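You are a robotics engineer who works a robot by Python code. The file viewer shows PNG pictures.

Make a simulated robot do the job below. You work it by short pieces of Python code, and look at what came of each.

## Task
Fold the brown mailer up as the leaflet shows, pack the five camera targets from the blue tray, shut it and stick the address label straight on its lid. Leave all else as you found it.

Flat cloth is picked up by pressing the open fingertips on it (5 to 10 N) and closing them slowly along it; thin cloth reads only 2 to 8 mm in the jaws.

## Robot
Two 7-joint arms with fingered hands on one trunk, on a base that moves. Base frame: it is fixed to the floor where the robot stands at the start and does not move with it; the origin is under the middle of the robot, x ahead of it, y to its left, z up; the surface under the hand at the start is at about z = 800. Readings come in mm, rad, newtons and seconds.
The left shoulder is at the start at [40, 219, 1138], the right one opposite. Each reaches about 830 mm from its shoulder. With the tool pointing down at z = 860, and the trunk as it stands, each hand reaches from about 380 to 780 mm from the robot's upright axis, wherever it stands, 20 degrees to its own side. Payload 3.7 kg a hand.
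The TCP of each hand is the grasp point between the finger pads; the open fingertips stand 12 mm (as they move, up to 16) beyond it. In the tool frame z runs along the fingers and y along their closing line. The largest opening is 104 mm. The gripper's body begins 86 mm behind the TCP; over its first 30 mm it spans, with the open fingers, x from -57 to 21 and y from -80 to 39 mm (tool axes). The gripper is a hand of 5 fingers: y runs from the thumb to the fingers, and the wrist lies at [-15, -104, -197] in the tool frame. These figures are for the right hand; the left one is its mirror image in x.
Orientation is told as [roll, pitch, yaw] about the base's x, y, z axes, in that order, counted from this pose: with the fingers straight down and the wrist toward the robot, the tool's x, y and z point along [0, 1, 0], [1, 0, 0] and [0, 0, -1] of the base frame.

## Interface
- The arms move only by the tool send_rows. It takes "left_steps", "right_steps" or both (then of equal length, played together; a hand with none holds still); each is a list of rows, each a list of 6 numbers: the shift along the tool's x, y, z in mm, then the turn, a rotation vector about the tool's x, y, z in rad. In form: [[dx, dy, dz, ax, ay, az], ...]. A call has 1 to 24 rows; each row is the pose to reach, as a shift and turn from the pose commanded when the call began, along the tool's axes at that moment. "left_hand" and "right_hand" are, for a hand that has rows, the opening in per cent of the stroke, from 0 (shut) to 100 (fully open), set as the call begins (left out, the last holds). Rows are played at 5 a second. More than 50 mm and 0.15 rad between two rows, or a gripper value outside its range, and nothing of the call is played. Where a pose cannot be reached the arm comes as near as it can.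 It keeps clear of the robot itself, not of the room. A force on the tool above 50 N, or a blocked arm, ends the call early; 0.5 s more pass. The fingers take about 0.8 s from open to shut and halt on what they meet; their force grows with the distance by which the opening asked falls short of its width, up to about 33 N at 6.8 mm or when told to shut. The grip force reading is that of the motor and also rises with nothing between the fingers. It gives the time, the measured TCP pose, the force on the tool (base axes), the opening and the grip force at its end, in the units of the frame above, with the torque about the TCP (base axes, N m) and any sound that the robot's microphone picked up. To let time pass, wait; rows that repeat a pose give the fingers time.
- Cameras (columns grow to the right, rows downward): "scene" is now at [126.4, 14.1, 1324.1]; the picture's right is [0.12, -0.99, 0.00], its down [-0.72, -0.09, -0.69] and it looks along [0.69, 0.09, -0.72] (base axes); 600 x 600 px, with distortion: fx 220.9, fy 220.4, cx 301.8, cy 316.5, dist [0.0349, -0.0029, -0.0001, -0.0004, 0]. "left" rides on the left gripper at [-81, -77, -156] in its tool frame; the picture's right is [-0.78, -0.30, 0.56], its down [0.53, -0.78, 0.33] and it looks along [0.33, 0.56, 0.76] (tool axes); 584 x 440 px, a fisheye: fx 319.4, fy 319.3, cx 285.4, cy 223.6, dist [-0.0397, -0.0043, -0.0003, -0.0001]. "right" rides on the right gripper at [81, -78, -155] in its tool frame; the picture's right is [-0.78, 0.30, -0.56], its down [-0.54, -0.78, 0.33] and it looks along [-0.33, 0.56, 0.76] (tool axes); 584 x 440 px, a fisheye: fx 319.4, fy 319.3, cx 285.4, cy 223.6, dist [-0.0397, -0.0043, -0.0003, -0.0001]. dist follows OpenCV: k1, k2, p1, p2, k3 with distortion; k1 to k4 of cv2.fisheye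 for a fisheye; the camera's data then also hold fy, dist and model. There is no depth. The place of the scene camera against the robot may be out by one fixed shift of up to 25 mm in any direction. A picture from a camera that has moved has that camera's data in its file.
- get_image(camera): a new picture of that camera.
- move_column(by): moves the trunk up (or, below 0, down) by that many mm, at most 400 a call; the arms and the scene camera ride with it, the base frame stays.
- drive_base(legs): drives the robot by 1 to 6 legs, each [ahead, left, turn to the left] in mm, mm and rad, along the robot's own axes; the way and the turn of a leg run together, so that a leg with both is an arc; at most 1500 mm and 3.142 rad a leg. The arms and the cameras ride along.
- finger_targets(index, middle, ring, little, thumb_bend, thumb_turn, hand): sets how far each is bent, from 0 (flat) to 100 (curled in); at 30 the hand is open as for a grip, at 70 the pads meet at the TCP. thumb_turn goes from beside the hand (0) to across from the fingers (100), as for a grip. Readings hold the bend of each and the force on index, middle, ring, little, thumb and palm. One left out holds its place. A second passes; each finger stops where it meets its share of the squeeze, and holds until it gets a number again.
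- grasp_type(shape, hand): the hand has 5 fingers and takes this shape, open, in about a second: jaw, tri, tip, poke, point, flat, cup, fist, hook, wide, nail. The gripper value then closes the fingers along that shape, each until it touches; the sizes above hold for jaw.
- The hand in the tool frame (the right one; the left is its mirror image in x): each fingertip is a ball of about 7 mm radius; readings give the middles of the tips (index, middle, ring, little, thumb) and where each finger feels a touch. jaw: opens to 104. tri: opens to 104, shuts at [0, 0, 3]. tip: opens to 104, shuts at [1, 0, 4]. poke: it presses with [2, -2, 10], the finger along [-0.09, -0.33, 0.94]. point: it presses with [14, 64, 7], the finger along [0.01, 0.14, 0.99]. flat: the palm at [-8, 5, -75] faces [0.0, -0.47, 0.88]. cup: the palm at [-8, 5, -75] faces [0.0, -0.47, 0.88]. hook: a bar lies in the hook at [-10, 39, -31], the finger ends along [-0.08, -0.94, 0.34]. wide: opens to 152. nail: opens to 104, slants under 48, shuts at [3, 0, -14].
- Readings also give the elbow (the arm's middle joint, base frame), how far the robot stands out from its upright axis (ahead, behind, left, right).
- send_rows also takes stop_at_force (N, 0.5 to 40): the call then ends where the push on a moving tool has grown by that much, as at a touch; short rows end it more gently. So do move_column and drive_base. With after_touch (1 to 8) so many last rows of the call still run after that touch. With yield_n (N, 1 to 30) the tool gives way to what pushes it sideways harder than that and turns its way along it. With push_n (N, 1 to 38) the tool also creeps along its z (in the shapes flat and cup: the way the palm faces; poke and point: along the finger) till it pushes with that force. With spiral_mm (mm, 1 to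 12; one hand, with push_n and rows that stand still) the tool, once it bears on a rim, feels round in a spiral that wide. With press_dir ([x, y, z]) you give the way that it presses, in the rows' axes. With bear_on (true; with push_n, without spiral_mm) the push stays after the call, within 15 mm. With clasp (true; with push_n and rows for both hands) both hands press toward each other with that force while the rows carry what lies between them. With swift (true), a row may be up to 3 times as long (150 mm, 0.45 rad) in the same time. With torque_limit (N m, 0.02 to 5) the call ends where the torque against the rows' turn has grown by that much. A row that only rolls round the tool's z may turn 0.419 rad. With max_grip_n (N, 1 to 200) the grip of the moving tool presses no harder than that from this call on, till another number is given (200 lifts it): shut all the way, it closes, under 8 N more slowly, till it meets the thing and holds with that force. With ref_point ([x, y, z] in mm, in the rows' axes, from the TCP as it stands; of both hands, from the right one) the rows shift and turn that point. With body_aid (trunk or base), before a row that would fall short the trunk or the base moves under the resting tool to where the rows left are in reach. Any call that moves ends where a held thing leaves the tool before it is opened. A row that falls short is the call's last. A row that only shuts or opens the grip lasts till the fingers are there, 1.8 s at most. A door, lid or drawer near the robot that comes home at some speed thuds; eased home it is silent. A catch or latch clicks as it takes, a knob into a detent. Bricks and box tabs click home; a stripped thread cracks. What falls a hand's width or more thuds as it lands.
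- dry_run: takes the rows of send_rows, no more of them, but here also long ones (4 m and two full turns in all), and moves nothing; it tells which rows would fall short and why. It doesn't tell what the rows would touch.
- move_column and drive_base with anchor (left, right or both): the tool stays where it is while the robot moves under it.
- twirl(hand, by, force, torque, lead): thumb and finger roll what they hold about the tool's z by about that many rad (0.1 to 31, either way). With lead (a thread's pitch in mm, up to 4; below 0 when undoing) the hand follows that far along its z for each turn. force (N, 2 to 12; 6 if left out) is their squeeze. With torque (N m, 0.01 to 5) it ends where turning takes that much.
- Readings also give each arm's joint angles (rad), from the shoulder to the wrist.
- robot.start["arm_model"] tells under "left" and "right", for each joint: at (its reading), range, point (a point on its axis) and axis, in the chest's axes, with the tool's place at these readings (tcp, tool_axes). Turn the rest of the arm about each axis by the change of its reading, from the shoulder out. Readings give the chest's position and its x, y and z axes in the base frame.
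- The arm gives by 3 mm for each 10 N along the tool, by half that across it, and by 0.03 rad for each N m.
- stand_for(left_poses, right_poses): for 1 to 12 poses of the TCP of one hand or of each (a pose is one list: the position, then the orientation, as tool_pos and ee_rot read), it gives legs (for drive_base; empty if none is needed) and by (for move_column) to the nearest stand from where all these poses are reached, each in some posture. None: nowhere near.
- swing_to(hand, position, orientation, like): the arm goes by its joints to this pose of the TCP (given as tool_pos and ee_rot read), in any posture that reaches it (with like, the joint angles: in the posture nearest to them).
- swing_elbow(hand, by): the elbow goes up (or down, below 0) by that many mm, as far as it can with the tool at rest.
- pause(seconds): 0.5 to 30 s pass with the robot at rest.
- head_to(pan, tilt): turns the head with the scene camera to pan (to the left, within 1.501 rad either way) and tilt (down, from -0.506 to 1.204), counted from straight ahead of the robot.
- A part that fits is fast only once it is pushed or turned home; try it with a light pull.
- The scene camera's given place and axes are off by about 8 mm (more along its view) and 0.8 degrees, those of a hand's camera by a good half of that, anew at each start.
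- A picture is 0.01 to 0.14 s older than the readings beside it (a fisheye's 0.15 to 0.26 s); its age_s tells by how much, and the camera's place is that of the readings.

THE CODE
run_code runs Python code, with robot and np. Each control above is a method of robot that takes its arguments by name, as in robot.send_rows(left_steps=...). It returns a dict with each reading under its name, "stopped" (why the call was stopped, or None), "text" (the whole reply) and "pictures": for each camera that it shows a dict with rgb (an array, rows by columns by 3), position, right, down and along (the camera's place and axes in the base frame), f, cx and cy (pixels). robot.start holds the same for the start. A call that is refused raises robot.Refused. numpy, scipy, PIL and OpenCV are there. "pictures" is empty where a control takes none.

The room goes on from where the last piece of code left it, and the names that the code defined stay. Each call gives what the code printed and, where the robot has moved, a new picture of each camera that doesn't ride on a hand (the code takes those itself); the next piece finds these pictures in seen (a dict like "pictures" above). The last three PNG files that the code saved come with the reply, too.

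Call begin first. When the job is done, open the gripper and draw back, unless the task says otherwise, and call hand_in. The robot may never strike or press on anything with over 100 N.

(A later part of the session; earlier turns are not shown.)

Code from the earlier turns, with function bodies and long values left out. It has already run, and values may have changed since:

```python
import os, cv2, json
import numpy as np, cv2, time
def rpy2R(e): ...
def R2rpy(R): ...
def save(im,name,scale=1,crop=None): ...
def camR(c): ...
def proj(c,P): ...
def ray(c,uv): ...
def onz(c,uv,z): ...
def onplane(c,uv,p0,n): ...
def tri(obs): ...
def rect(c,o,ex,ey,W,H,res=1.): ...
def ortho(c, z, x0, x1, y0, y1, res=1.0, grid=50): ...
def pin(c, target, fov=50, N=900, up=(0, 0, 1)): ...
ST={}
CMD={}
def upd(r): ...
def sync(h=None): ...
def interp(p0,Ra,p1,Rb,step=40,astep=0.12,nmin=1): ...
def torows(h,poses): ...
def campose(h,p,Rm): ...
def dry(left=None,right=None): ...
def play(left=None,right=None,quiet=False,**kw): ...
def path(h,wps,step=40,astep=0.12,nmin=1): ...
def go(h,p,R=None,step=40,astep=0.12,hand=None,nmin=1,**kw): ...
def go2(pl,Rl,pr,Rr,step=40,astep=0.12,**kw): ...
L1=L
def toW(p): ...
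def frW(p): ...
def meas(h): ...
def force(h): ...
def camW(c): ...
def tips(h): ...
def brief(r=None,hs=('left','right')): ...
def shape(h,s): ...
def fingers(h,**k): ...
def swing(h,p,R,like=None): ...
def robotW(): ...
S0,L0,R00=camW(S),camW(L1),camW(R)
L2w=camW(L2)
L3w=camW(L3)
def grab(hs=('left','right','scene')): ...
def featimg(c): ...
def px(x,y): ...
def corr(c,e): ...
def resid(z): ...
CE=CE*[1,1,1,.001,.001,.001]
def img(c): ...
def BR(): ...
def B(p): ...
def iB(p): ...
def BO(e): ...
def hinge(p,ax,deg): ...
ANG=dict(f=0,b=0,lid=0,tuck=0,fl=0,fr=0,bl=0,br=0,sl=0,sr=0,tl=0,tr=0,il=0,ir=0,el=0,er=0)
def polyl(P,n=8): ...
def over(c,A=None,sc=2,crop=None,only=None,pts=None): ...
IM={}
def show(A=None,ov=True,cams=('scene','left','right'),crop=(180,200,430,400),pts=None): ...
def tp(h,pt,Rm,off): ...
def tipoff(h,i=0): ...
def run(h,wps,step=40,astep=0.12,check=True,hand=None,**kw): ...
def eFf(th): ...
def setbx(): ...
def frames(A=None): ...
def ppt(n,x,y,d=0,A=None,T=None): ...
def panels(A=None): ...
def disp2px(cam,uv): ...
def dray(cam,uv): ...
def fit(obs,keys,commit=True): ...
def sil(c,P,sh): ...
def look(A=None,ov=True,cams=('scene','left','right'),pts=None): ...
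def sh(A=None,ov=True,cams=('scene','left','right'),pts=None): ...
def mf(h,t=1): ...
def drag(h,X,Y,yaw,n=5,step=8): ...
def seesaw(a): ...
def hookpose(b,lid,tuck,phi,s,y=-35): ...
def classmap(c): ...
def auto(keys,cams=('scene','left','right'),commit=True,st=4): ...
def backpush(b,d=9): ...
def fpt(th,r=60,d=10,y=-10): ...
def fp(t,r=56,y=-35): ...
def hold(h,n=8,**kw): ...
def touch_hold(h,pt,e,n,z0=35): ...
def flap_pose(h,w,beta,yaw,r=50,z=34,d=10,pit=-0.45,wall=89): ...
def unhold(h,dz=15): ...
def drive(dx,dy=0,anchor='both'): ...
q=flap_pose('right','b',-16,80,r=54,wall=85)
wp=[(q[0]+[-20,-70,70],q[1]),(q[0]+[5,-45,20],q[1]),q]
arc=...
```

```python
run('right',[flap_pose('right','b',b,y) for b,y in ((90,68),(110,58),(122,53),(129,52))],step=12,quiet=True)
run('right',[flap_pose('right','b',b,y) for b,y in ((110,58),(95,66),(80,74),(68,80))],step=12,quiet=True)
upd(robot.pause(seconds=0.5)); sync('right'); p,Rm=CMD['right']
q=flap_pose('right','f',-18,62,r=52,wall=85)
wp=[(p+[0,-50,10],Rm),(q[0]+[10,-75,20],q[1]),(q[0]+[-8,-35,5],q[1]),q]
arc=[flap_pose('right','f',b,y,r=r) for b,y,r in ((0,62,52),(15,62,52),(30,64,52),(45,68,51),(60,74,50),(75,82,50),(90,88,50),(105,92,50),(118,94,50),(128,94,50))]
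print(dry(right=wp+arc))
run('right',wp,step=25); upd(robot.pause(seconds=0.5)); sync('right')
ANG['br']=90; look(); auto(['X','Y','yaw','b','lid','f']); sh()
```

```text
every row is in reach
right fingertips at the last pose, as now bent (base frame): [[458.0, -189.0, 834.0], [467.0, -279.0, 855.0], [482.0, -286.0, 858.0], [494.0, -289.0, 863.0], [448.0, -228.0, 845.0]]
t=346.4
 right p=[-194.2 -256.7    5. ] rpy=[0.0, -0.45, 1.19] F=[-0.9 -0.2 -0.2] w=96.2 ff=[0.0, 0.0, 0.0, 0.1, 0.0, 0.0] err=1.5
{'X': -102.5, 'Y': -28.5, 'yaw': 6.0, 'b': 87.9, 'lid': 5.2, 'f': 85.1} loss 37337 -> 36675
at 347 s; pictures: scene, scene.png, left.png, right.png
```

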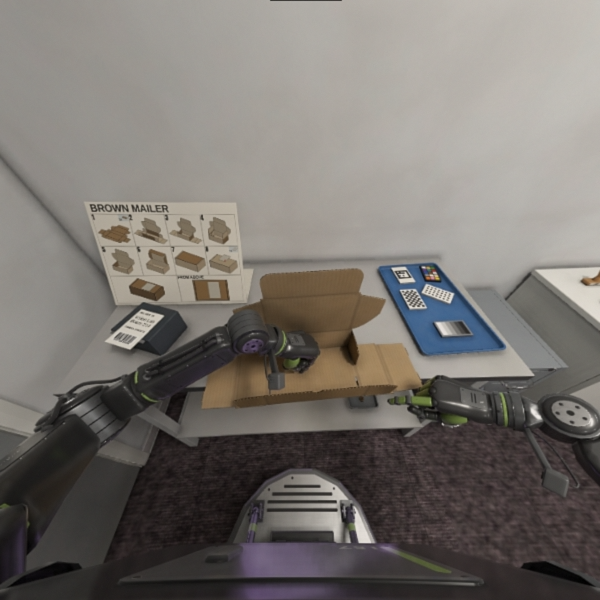

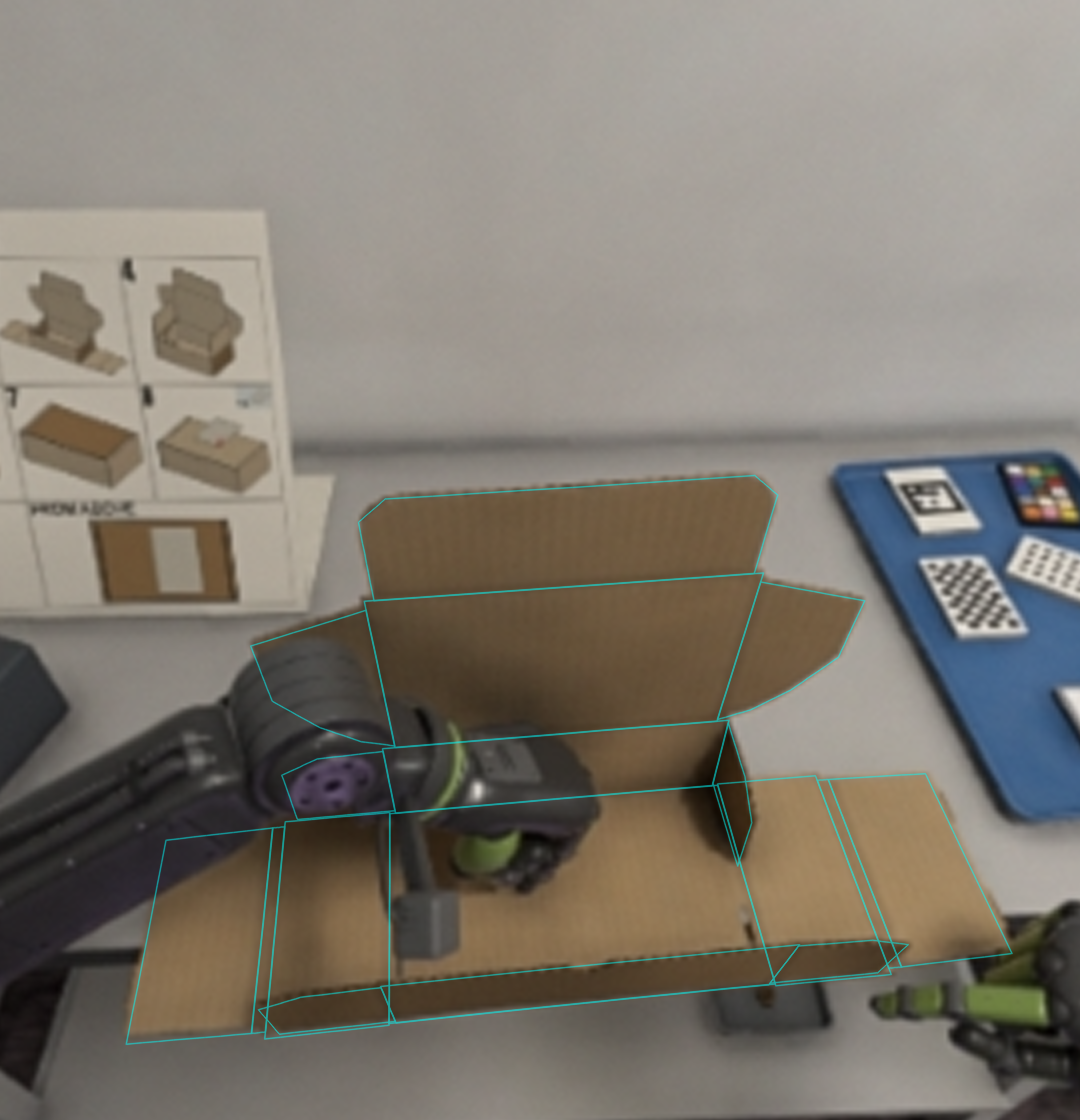

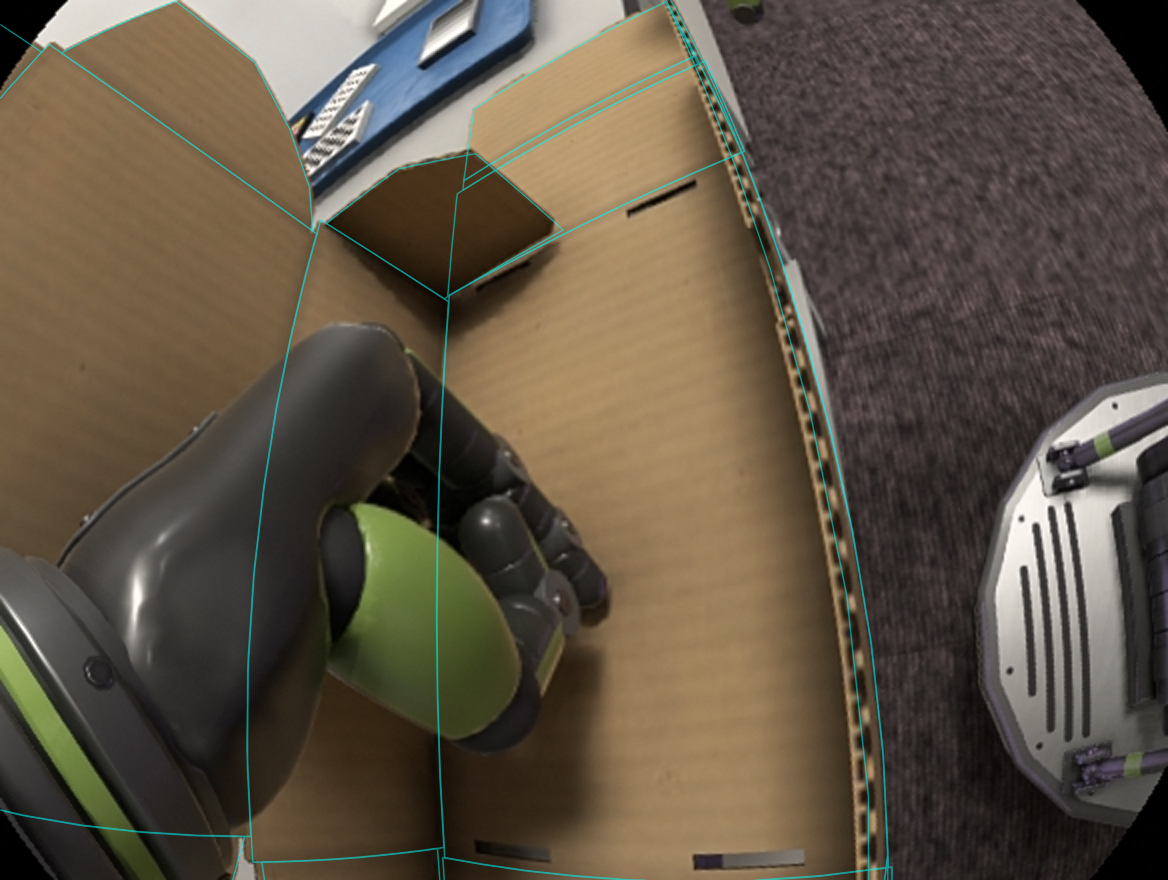

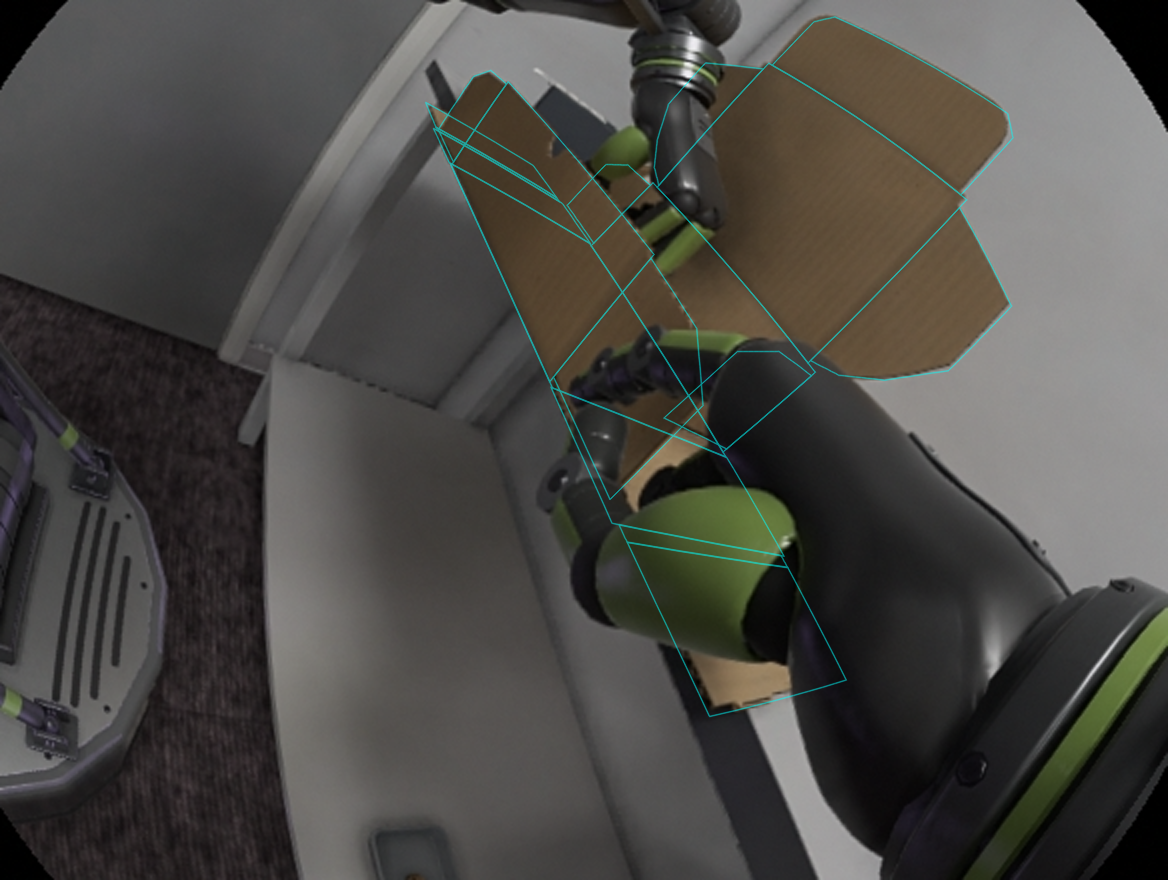

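```python
arc=[flap_pose('right','f',b,y,r=r) for b,y,r in ((0,62,52),(15,62,52),(30,64,52),(45,68,51),(60,74,50),(75,82,50),(90,88,50),(105,92,50))]
run('right',arc,step=10,stop_at_force=8); print(mf('right'))
if not ST['stopped']:
    ANG.update(fr=105,f=89); look(); auto(['X','Y','yaw','b','lid','f'])
    run('right',[flap_pose('right','f',b,94) for b in (118,129)],step=6,stop_at_force=8); print(mf('right'))
    look(dict(fr=129),cams=('left',)); os.rename('left.png','left0.png')
    run('right',[flap_pose('right','f',b,y) for b,y in ((112,93),(95,90),(80,86),(66,82))],step=12,quiet=True)
ANG.update(fr=90); look(); auto(['X','Y','yaw','b','lid','f']); sh(cams=('left','right')); os.utime('left0.png')
```

```text
t=352.7
 right p=[ -88.2 -194.     6.7] rpy=[-0.0, -0.45, 1.71] F=[ 0.4 -0.4 -0.6] w=96.2 ff=[0.8, 0.0, 0.0, 0.1, 0.1, 0.1] err=2.3
[-0.2 -0.6  0. ]
{'X': -102.5, 'Y': -28.5, 'yaw': 6.4, 'b': 89.4, 'lid': 3.1, 'f': 83.0} loss 37651 -> 37172
t=355.1
 right p=[ -93.3 -174.5    6.8] rpy=[-0.0, -0.45, 1.75] F=[ 2.1 -1.1 -0.3] w=96.1 ff=[1.0, 0.0, 0.0, 0.0, 0.1, 0.0] err=2.4
[ 0.2 -0.8 -0.1]
{'X': -102.0, 'Y': -29.5, 'yaw': 6.0, 'b': 88.1, 'lid': 4.8, 'f': 80.6} loss 39453 -> 37304
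at 358 s; pictures: scene, left.png, left0.png, right.png
```

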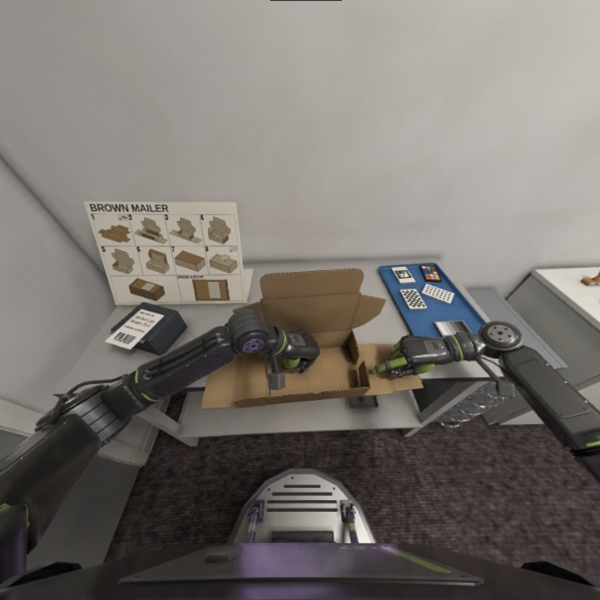

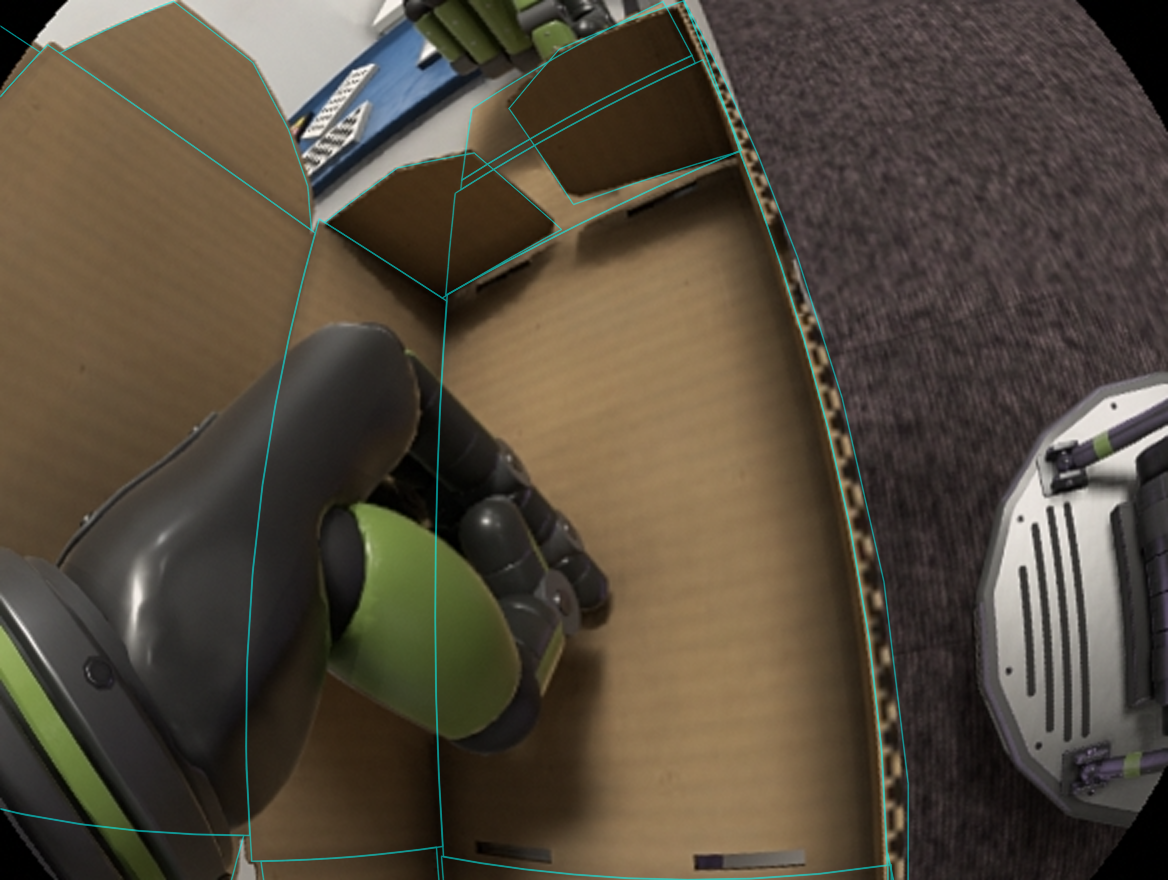

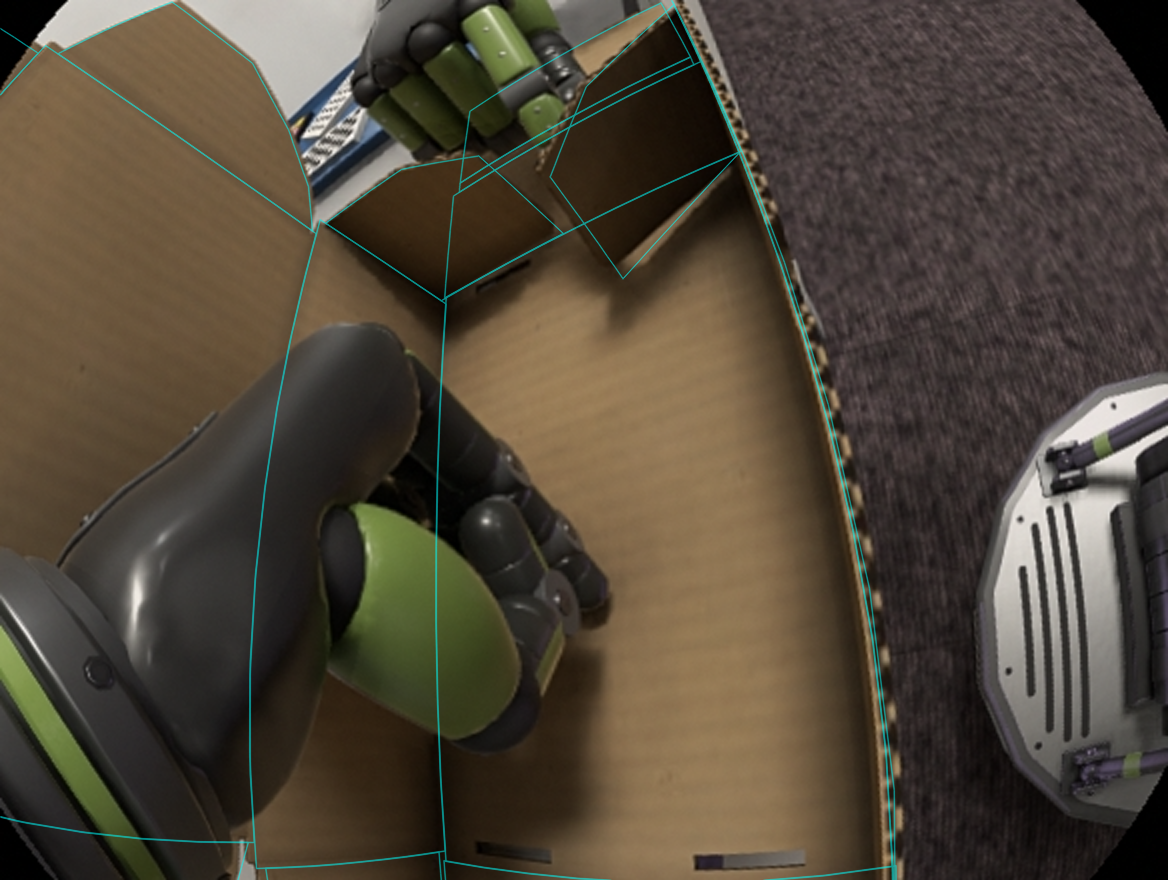

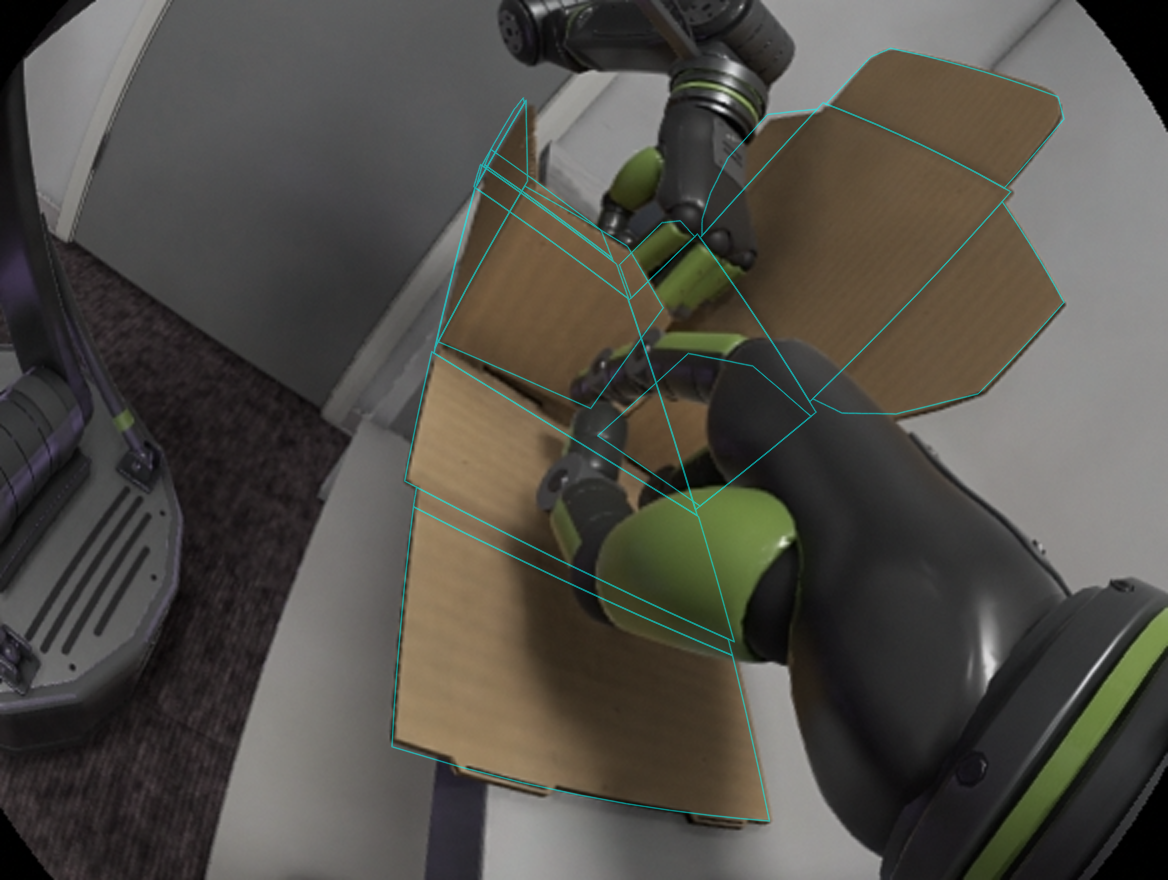

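```python
cL=lambda c:corr(c,CE[0]); A1,A2,A3,A0_=cL(camW(L1)),cL(L2w),cL(L3w),cL(L0)
def T2(*o): 
    P,e=tri([(c,(np.array(uv)+.5)/2-.5) for c,uv in o]); print(P,np.round(e,1)); return P
print('label corners')
LB=[T2((A2,(710,563)),(A3,(555,333)),(A0_,(502,196)),(A1,(532,833))),
T2((A2,(841,568)),(A3,(647,316)),(A0_,(572,179)),(A1,(644,789))),
T2((A2,(786,797)),(A3,(641,474)),(A0_,(536,298))),
T2((A2,(657,769)),(A3,(542,487)),(A0_,(464,306)))]
print([np.linalg.norm(LB[i]-LB[i-1]) for i in range(4)])
print('dispenser')
T2((A2,(889,520)),(A3,(673,281)),(A0_,(602,155)),(A1,(668,730)))
T2((A2,(693,521)),(A3,(537,317)))
T2((A2,(843,748)),(A3,(676,424)),(A0_,(568,260)))
T2((A2,(879,751)),(A3,(717,456)),(A0_,(619,304)))
T2((A2,(913,570)),(A3,(715,330)),(A0_,(642,204)))
T2((A2,(826,745)),(A3,(661,431)),(A0_,(557,264)))
```

```text
label corners
[-138.9  297.4  347.2] [37.5 46.8 17.3 16.9]
[-136.2  294.7  341.6] [39.8 46.2 17.1 13.9]
[-152.4  303.   341.6] [50.9 56.8 25.7]
[-154.3  305.   349.1] [51.5 56.9 25.4]
[np.float64(17.25176848374553), np.float64(6.811302906981789), np.float64(18.284426294616743), np.float64(7.897093220389576)]
dispenser
[-134.4  292.6  341.3] [39.5 43.  15.7 12.3]
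[ 80.  454.6  78.6] [0.3 0.3]
[-148.4  300.7  339.4] [48.4 53.6 23.9]
[-152.2  298.8  341.3] [51.8 58.4 22.5]
[-145.   296.2  344.3] [45.7 47.6 15.9]
[-149.2  301.4  340.9] [48.9 53.8 23.6]
at 358 s; pictures: none, as the robot has not moved
```

```python
LB=[T2((A2,(710,563)),(A3,(555,333)),(A1,(532,833))),
T2((A2,(841,568)),(A3,(647,316)),(A1,(644,789))),
T2((A2,(786,797)),(A3,(641,474))),
T2((A2,(657,769)),(A3,(542,487)))]
print([np.linalg.norm(LB[i]-LB[i-1]) for i in range(4)])
print('dispenser')
T2((A2,(889,520)),(A3,(673,281)),(A1,(668,730)))
T2((A2,(693,521)),(A3,(537,317)))
T2((A2,(843,748)),(A3,(676,424)))
T2((A2,(879,751)),(A3,(717,456)))
T2((A2,(913,570)),(A3,(715,330)))
T2((A2,(826,745)),(A3,(661,431)))
```

```text
[ 41.5 436.3  94.4] [0.7 1.  0.3]
[ 25.5 373.3  80.5] [0.9 1.5 2. ]
[-79.8 408.3  78.5] [0.3 0.3]
[-59.7 475.1  82.5] [1.4 1.4]
[np.float64(109.01797854180234), np.float64(66.50465959237361), np.float64(110.93952230198583), np.float64(69.93663366247782)]
dispenser
[ 44.8 346.4  76.6] [1.7 0.8 1.4]
[ 80.  454.6  78.6] [0.3 0.3]
[-61.2 378.1  81.8] [1.4 1.4]
[-55.4 377.9   5.4] [0. 0.]
[ 51.2 346.5  -7.2] [0.6 0.6]
[-57.5 389.1  75.9] [0. 0.]
at 358 s; pictures: none, as the robot has not moved
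```

```python
sync(); p,Rm=CMD['right']
run('right',[(p+[0,-30,130],Rm),(B([-25,-200,125]),BO([0,0,1.3]))],quiet=True)
shape('right','poke')
p,Rm=CMD['left']
run('left',[(p+[0,0,20],Rm),(B([-20,30,110]),Rm),(B([-25,230,125]),BO([0,-0.2,-1.3]))],quiet=True)
shape('left','point')
run('right',[(B([-25,-30,115]),BO([0,0,1.3])),(B([0,-30,70]),BO([0,0,1.3]))],quiet=True)
touch_hold('right',(8,-15),[0,0,1.3],20)
upd(robot.pause(seconds=0.5)); sync('left'); PT=tipoff('left'); print(PT)
look(); auto(['X','Y','yaw','b','lid','f'])
q=flap_pose('left','b',-16,80,r=54,wall=ANG['b'],pit=-0.3)
wp=[(q[0]+[-30,60,100],q[1]),(q[0]+[5,40,25],q[1]),q]
arc=[flap_pose('left','b',b,y,r=r,pit=-0.3 if b<40 else -0.38) for b,y,r in ((0,80,54),(15,82,54),(30,82,53),(45,82,52),(60,80,51),(75,76,50),(90,68,50),(105,60,50),(116,55,50),(126,52,50))]
print(dry(left=wp+arc))
run('left',wp,step=25,stop_at_force=6); upd(robot.pause(seconds=0.5)); sync('left'); look()
```

```text
STOPPED: stopped in row 6 (right hand): the force on the tool changed by as much as was asked; the commanded pose now lies on the row's line, as far along as the tool got
t=372.8
 right p=[-92.1 -39.4  12.9] rpy=[-0.0, -0.01, 1.4] F=[ 1.8  2.  18.7] w=0.1 ff=[19.3, 0.0, 0.0, 0.0, 0.1, 0.1] err=0.0
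[13.6 62.9  0.8]
{'X': -101.5, 'Y': -27.0, 'yaw': 5.2, 'b': 89.3, 'lid': 3.4, 'f': 81.1} loss 33217 -> 32224
every row is in reach
left fingertips at the last pose, as now bent (base frame): [[553.0, -25.0, 835.0], [540.0, 64.0, 863.0], [552.0, 74.0, 866.0], [562.0, 81.0, 870.0], [533.0, 10.0, 848.0]]
t=384.4
 left p=[-21.8 203.   15.5] rpy=[-0.01, -0.29, -1.3] F=[-0.1 -0.7  0. ] w=0.0 ff=[0.0, 0.0, 0.0, 0.0, 0.0, 0.1] err=2.1
at 385 s; pictures: scene, scene.png, left.png, right.png
```

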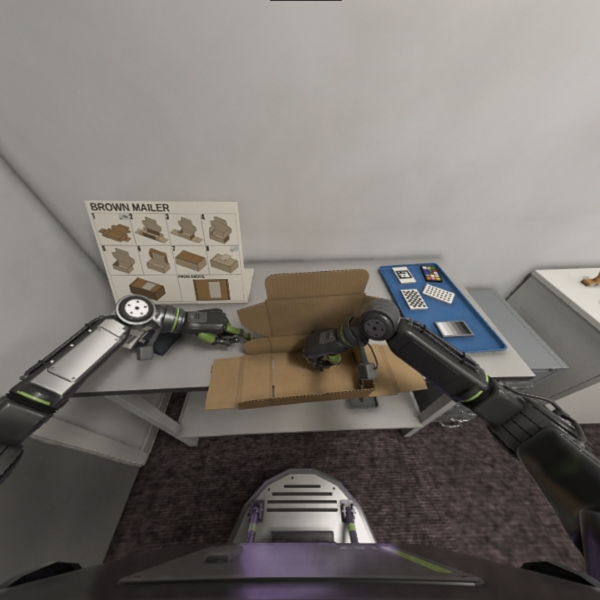

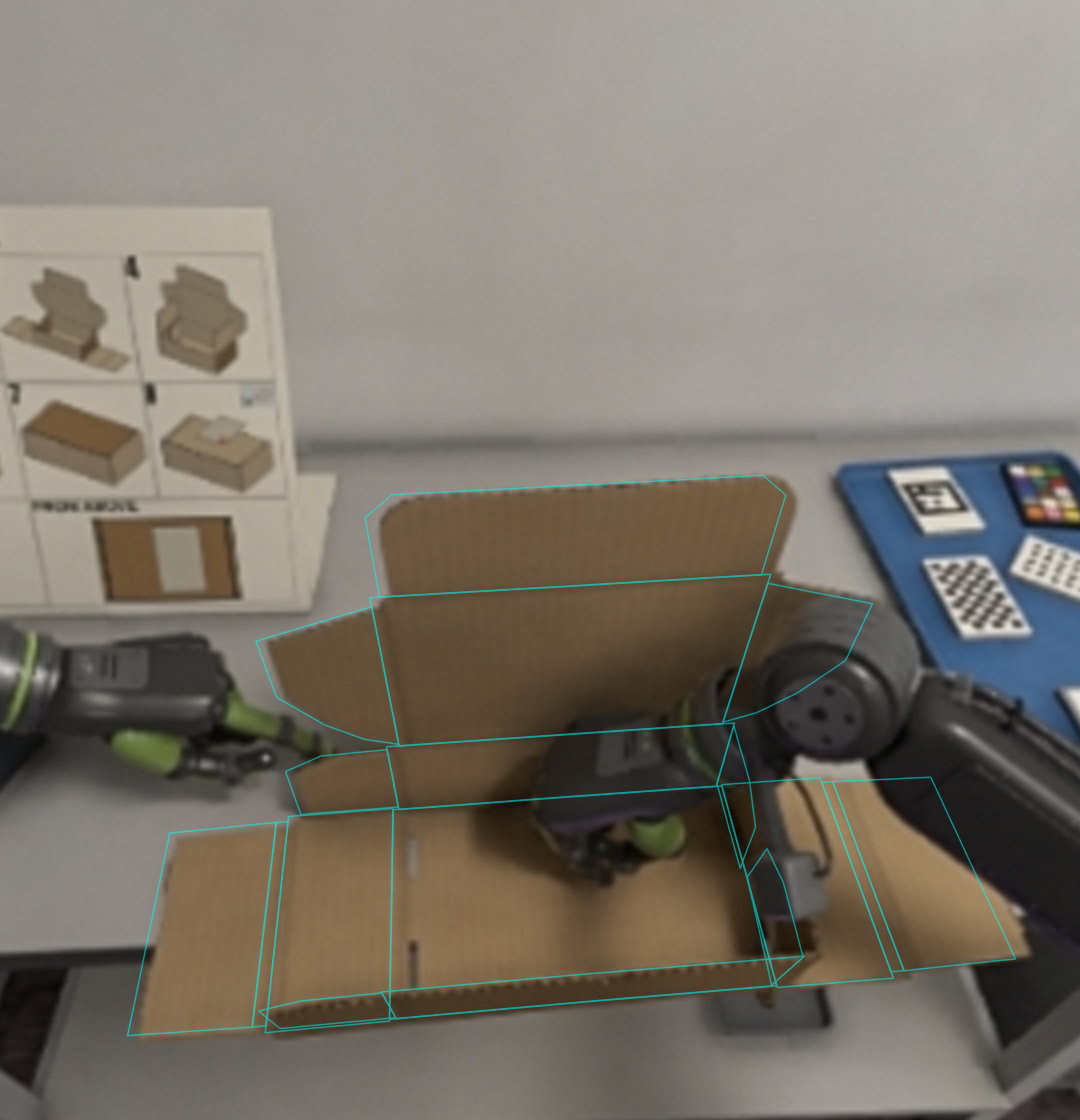

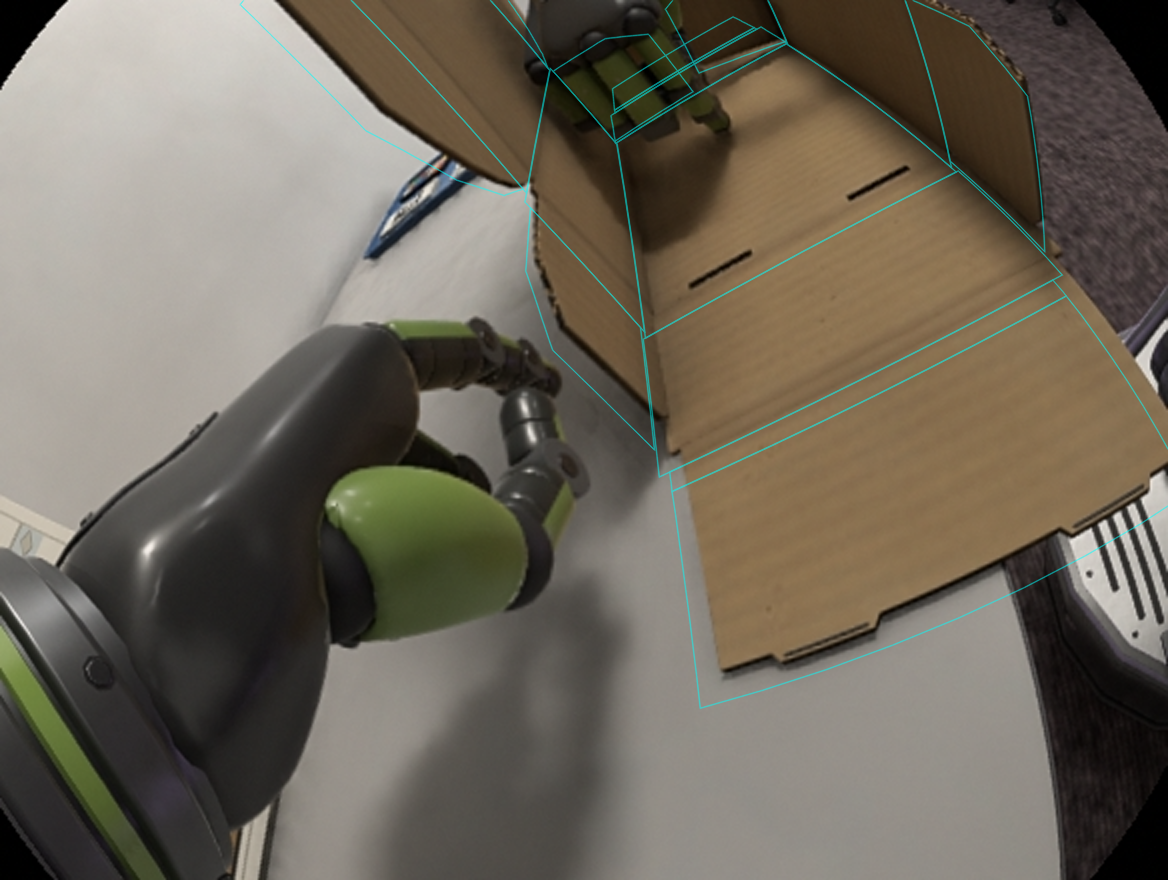

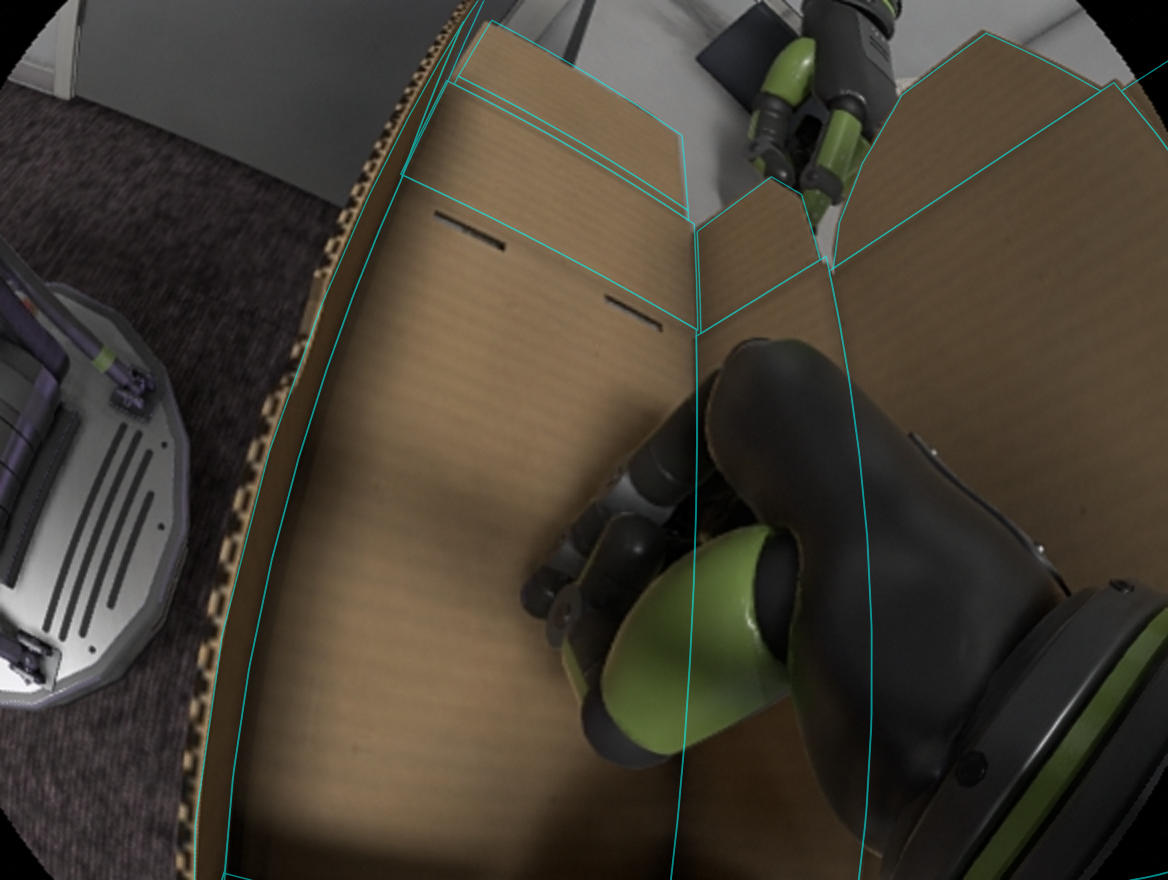

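```python
K6=['X','Y','yaw','b','lid','f']
auto(K6); brief()
def fold_flap(h,w,seq,pit=-0.45,fin=129):
    n=w+h[0]
    run(h,[flap_pose(h,w,b,y,r=r,pit=pit) for b,y,r in seq],step=10,stop_at_force=8); print(mf(h))
    if ST['stopped']: return
    ANG[n]=seq[-1][0]; look(); auto(K6)
    y1=52 if w=='b' else 94
    run(h,[flap_pose(h,w,b,y1,pit=pit) for b in (118,fin)],step=6,stop_at_force=8); print(mf(h))
    look({n:fin},cams=('right' if h=='left' else 'left',)); os.rename('right.png' if h=='left' else 'left.png','max.png')
    back=((110,58),(95,66),(80,74),(68,80)) if w=='b' else ((112,93),(95,90),(80,86),(66,82))
    run(h,[flap_pose(h,w,b,y,pit=pit) for b,y in back],step=12,quiet=True)
    ANG[n]=90; look(); auto(K6); sh(cams=('left','right')); os.utime('max.png')
run('left',[flap_pose('left','b',-12,80,r=54,wall=ANG['b'],pit=-0.33)],quiet=True)
fold_flap('left','b',((0,80,54),(15,82,54),(30,82,53),(45,82,52),(60,80,51),(75,76,50),(90,68,50),(105,60,50)),pit=-0.36)
```

```text
{'X': -104.5, 'Y': -33.5, 'yaw': 5.8, 'b': 88.1, 'lid': 4.8, 'f': 81.0} loss 36671 -> 27120
t=384.9
 left p=[-21.5 203.   15.7] rpy=[-0.0, -0.29, -1.3] F=[ 0.4 -0.3 -0.6] w=0.0 ff=[0.1, 0.0, 0.0, 0.0, 0.0, 0.0] err=0.0
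 right p=[-91.3 -39.6   8.7] rpy=[0.0, -0.01, 1.41] F=[ 0.9  5.3 20.3] w=0.1 ff=[19.7, 0.1, 0.1, 0.0, 0.0, 0.1] err=4.3
t=390.6
 left p=[-118.9  133.3   12.3] rpy=[-0.0, -0.37, -0.95] F=[0.2 0.7 0.7] w=95.7 ff=[0.5, 0.0, 0.0, 0.0, 0.0, 0.0] err=1.9
[-0.3  0.8  0.2]
{'X': -103.5, 'Y': -33.5, 'yaw': 5.4, 'b': 89.1, 'lid': 3.4, 'f': 81.5} loss 32202 -> 31751
t=393.1
 left p=[-116.6  109.8   13.2] rpy=[-0.0, -0.37, -0.82] F=[-0.1  1.8 -0.1] w=0.0 ff=[1.0, 0.0, 0.0, 0.1, 0.0, 0.0] err=1.3
[-0.6  0.9  0.1]
{'X': -103.0, 'Y': -33.0, 'yaw': 5.8, 'b': 87.8, 'lid': 4.4, 'f': 80.5} loss 32404 -> 31734
at 396 s; pictures: scene, left.png, max.png, right.png
```

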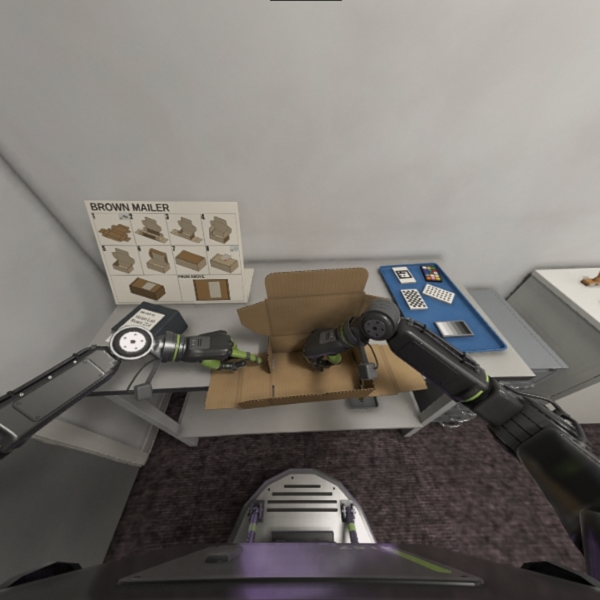

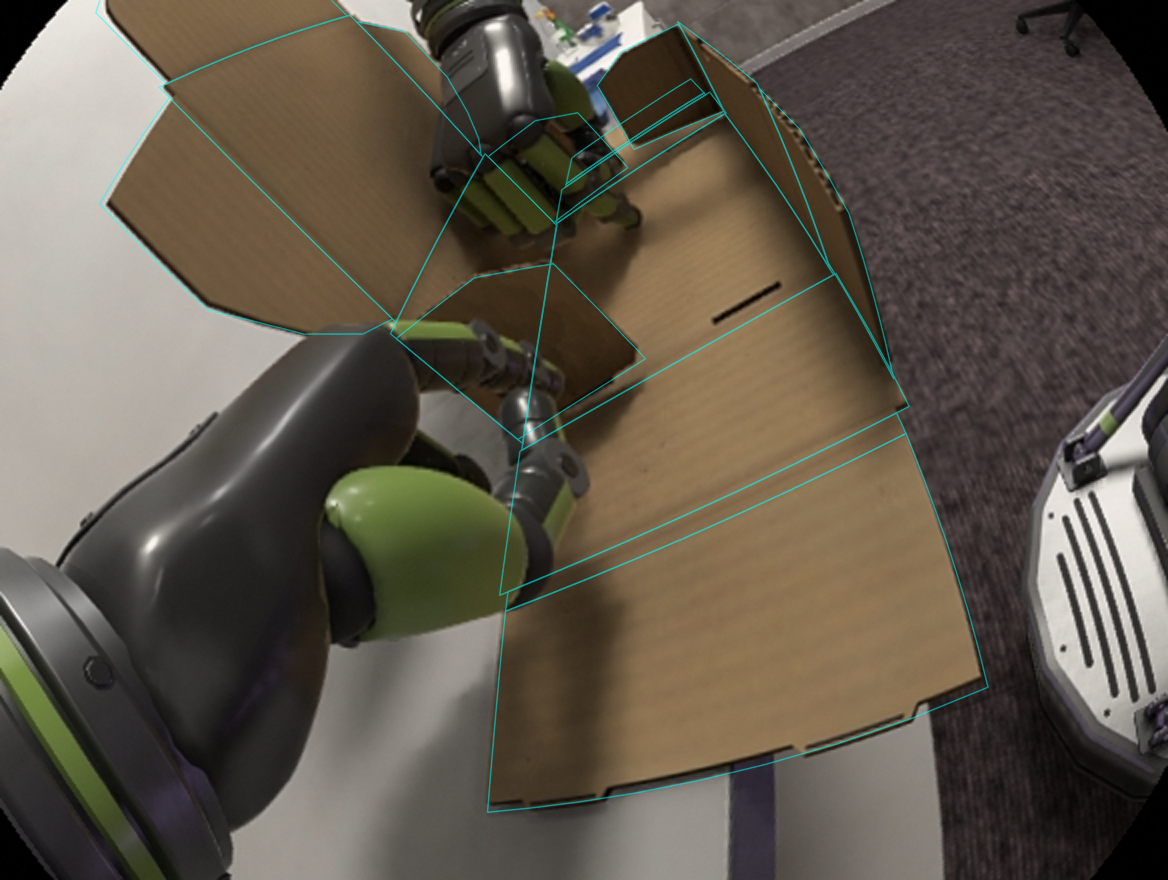

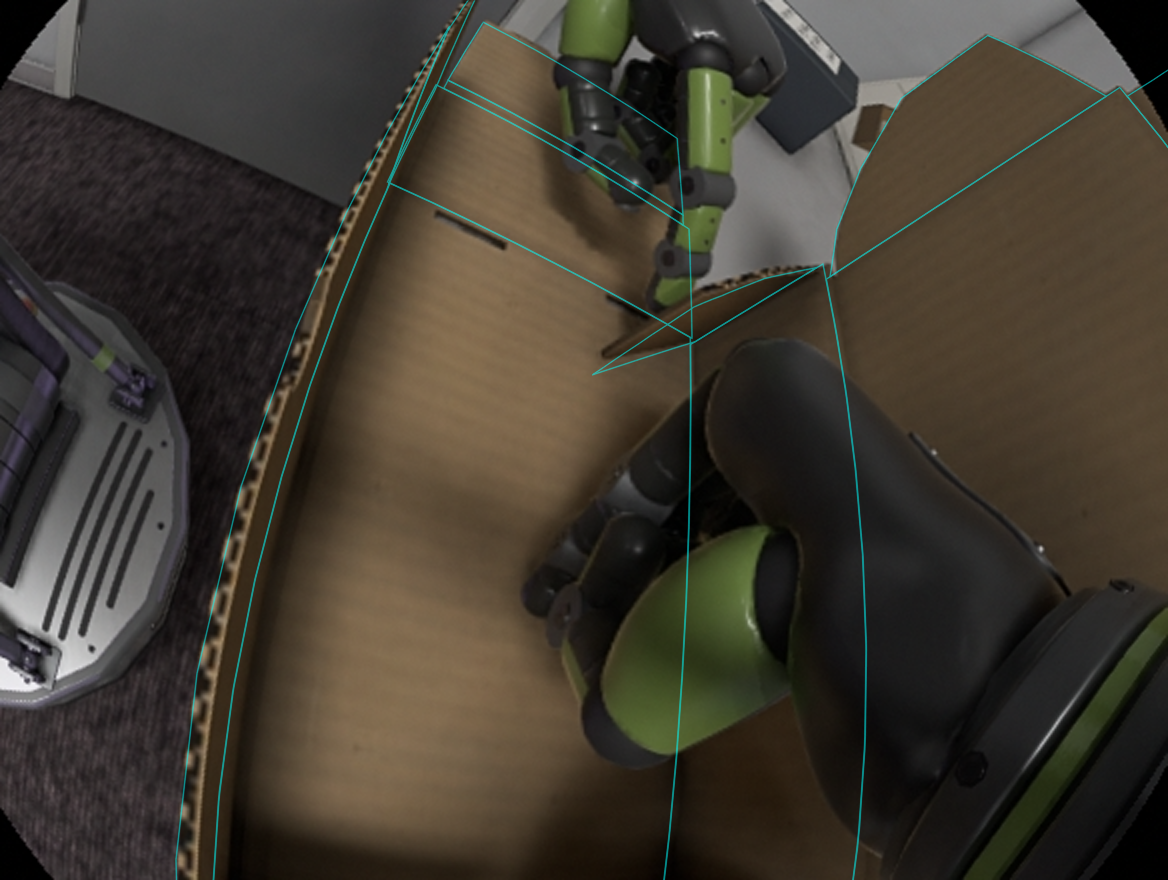

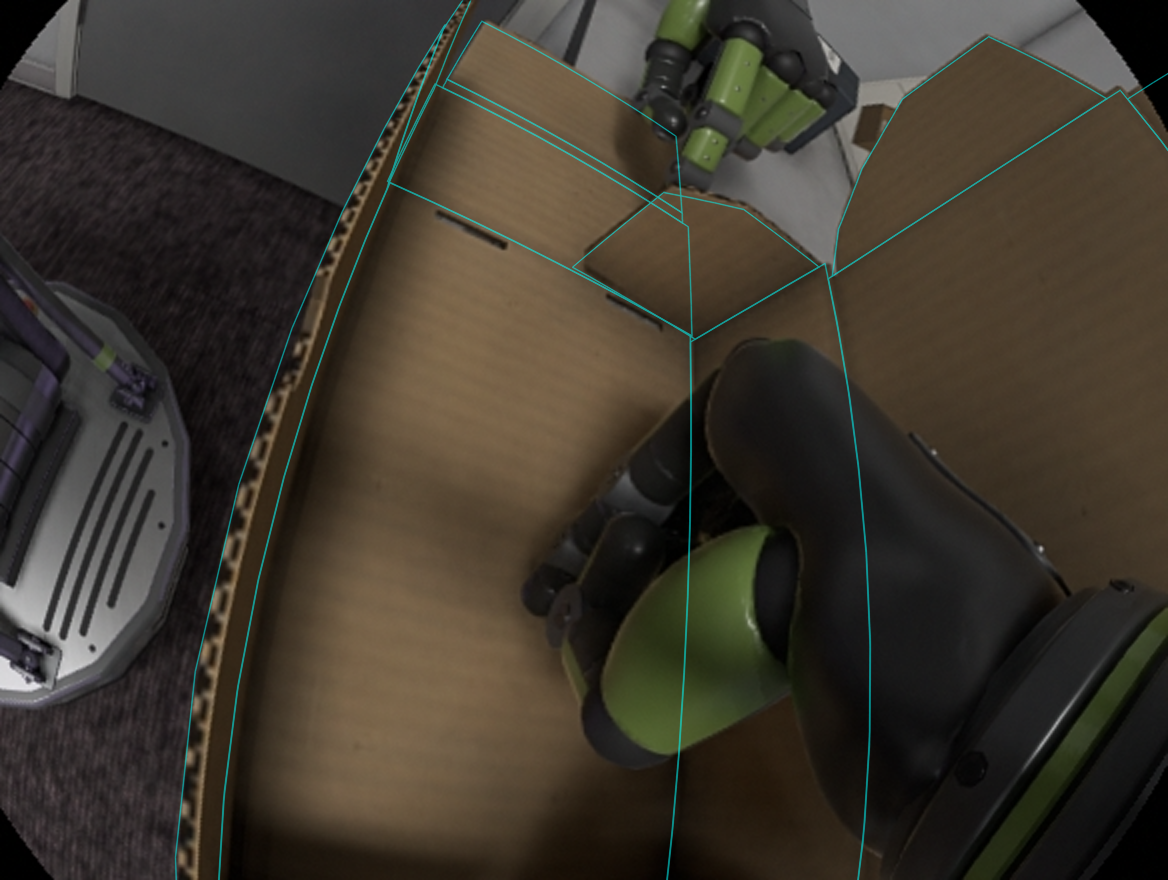

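```python
run('left',[flap_pose('left','b',b,y,pit=-0.36) for b,y in ((90,68),(110,58),(125,53),(134,52))],step=12,quiet=True)
run('left',[flap_pose('left','b',b,y,pit=-0.36) for b,y in ((110,58),(95,66),(80,74),(68,80))],step=12,quiet=True)
upd(robot.pause(seconds=0.5)); sync('left'); p,Rm=CMD['left']
q=flap_pose('left','f',-18,72,r=52,wall=81,pit=-0.36)
wp=[(p+[-5,50,15],Rm),(q[0]+[10,70,20],q[1]),(q[0]+[-8,35,5],q[1]),q]
run('left',wp,step=25); upd(robot.pause(seconds=0.5)); sync('left')
look(); auto(K6)
fold_flap('left','f',((0,72,52),(15,72,52),(30,72,52),(45,74,51),(60,78,50),(75,84,50),(90,88,50),(105,92,50)),pit=-0.36,fin=131)
```

```text
t=405.0
 left p=[-233.8  174.8    6.1] rpy=[0.0, -0.36, -1.16] F=[-0.8 -0.2 -0.5] w=96.1 ff=[0.0, 0.0, 0.1, 0.0, 0.0, 0.0] err=2.6
{'X': -103.0, 'Y': -33.5, 'yaw': 5.6, 'b': 87.3, 'lid': 3.5, 'f': 78.8} loss 33628 -> 31470
t=411.2
 left p=[-124.   134.2   15.2] rpy=[-0.0, -0.36, -1.5] F=[-0.4  0.5 -0.2] w=96.1 ff=[1.0, 0.0, 0.0, 0.1, 0.0, 0.1] err=2.3
[-0.2  0.7  0. ]
{'X': -103.0, 'Y': -33.5, 'yaw': 5.6, 'b': 86.8, 'lid': 4.2, 'f': 83.3} loss 37021 -> 34968
t=413.8
 left p=[-126.1  109.7   15. ] rpy=[-0.0, -0.35, -1.54] F=[-0.1  1.1  0. ] w=0.0 ff=[1.1, 0.0, 0.0, 0.1, 0.0, 0.0] err=2.5
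[0.  0.9 0. ]
{'X': -102.5, 'Y': -33.0, 'yaw': 6.0, 'b': 86.0, 'lid': 5.3, 'f': 78.3} loss 38342 -> 33379
at 417 s; pictures: scene, left.png, max.png, right.png
```

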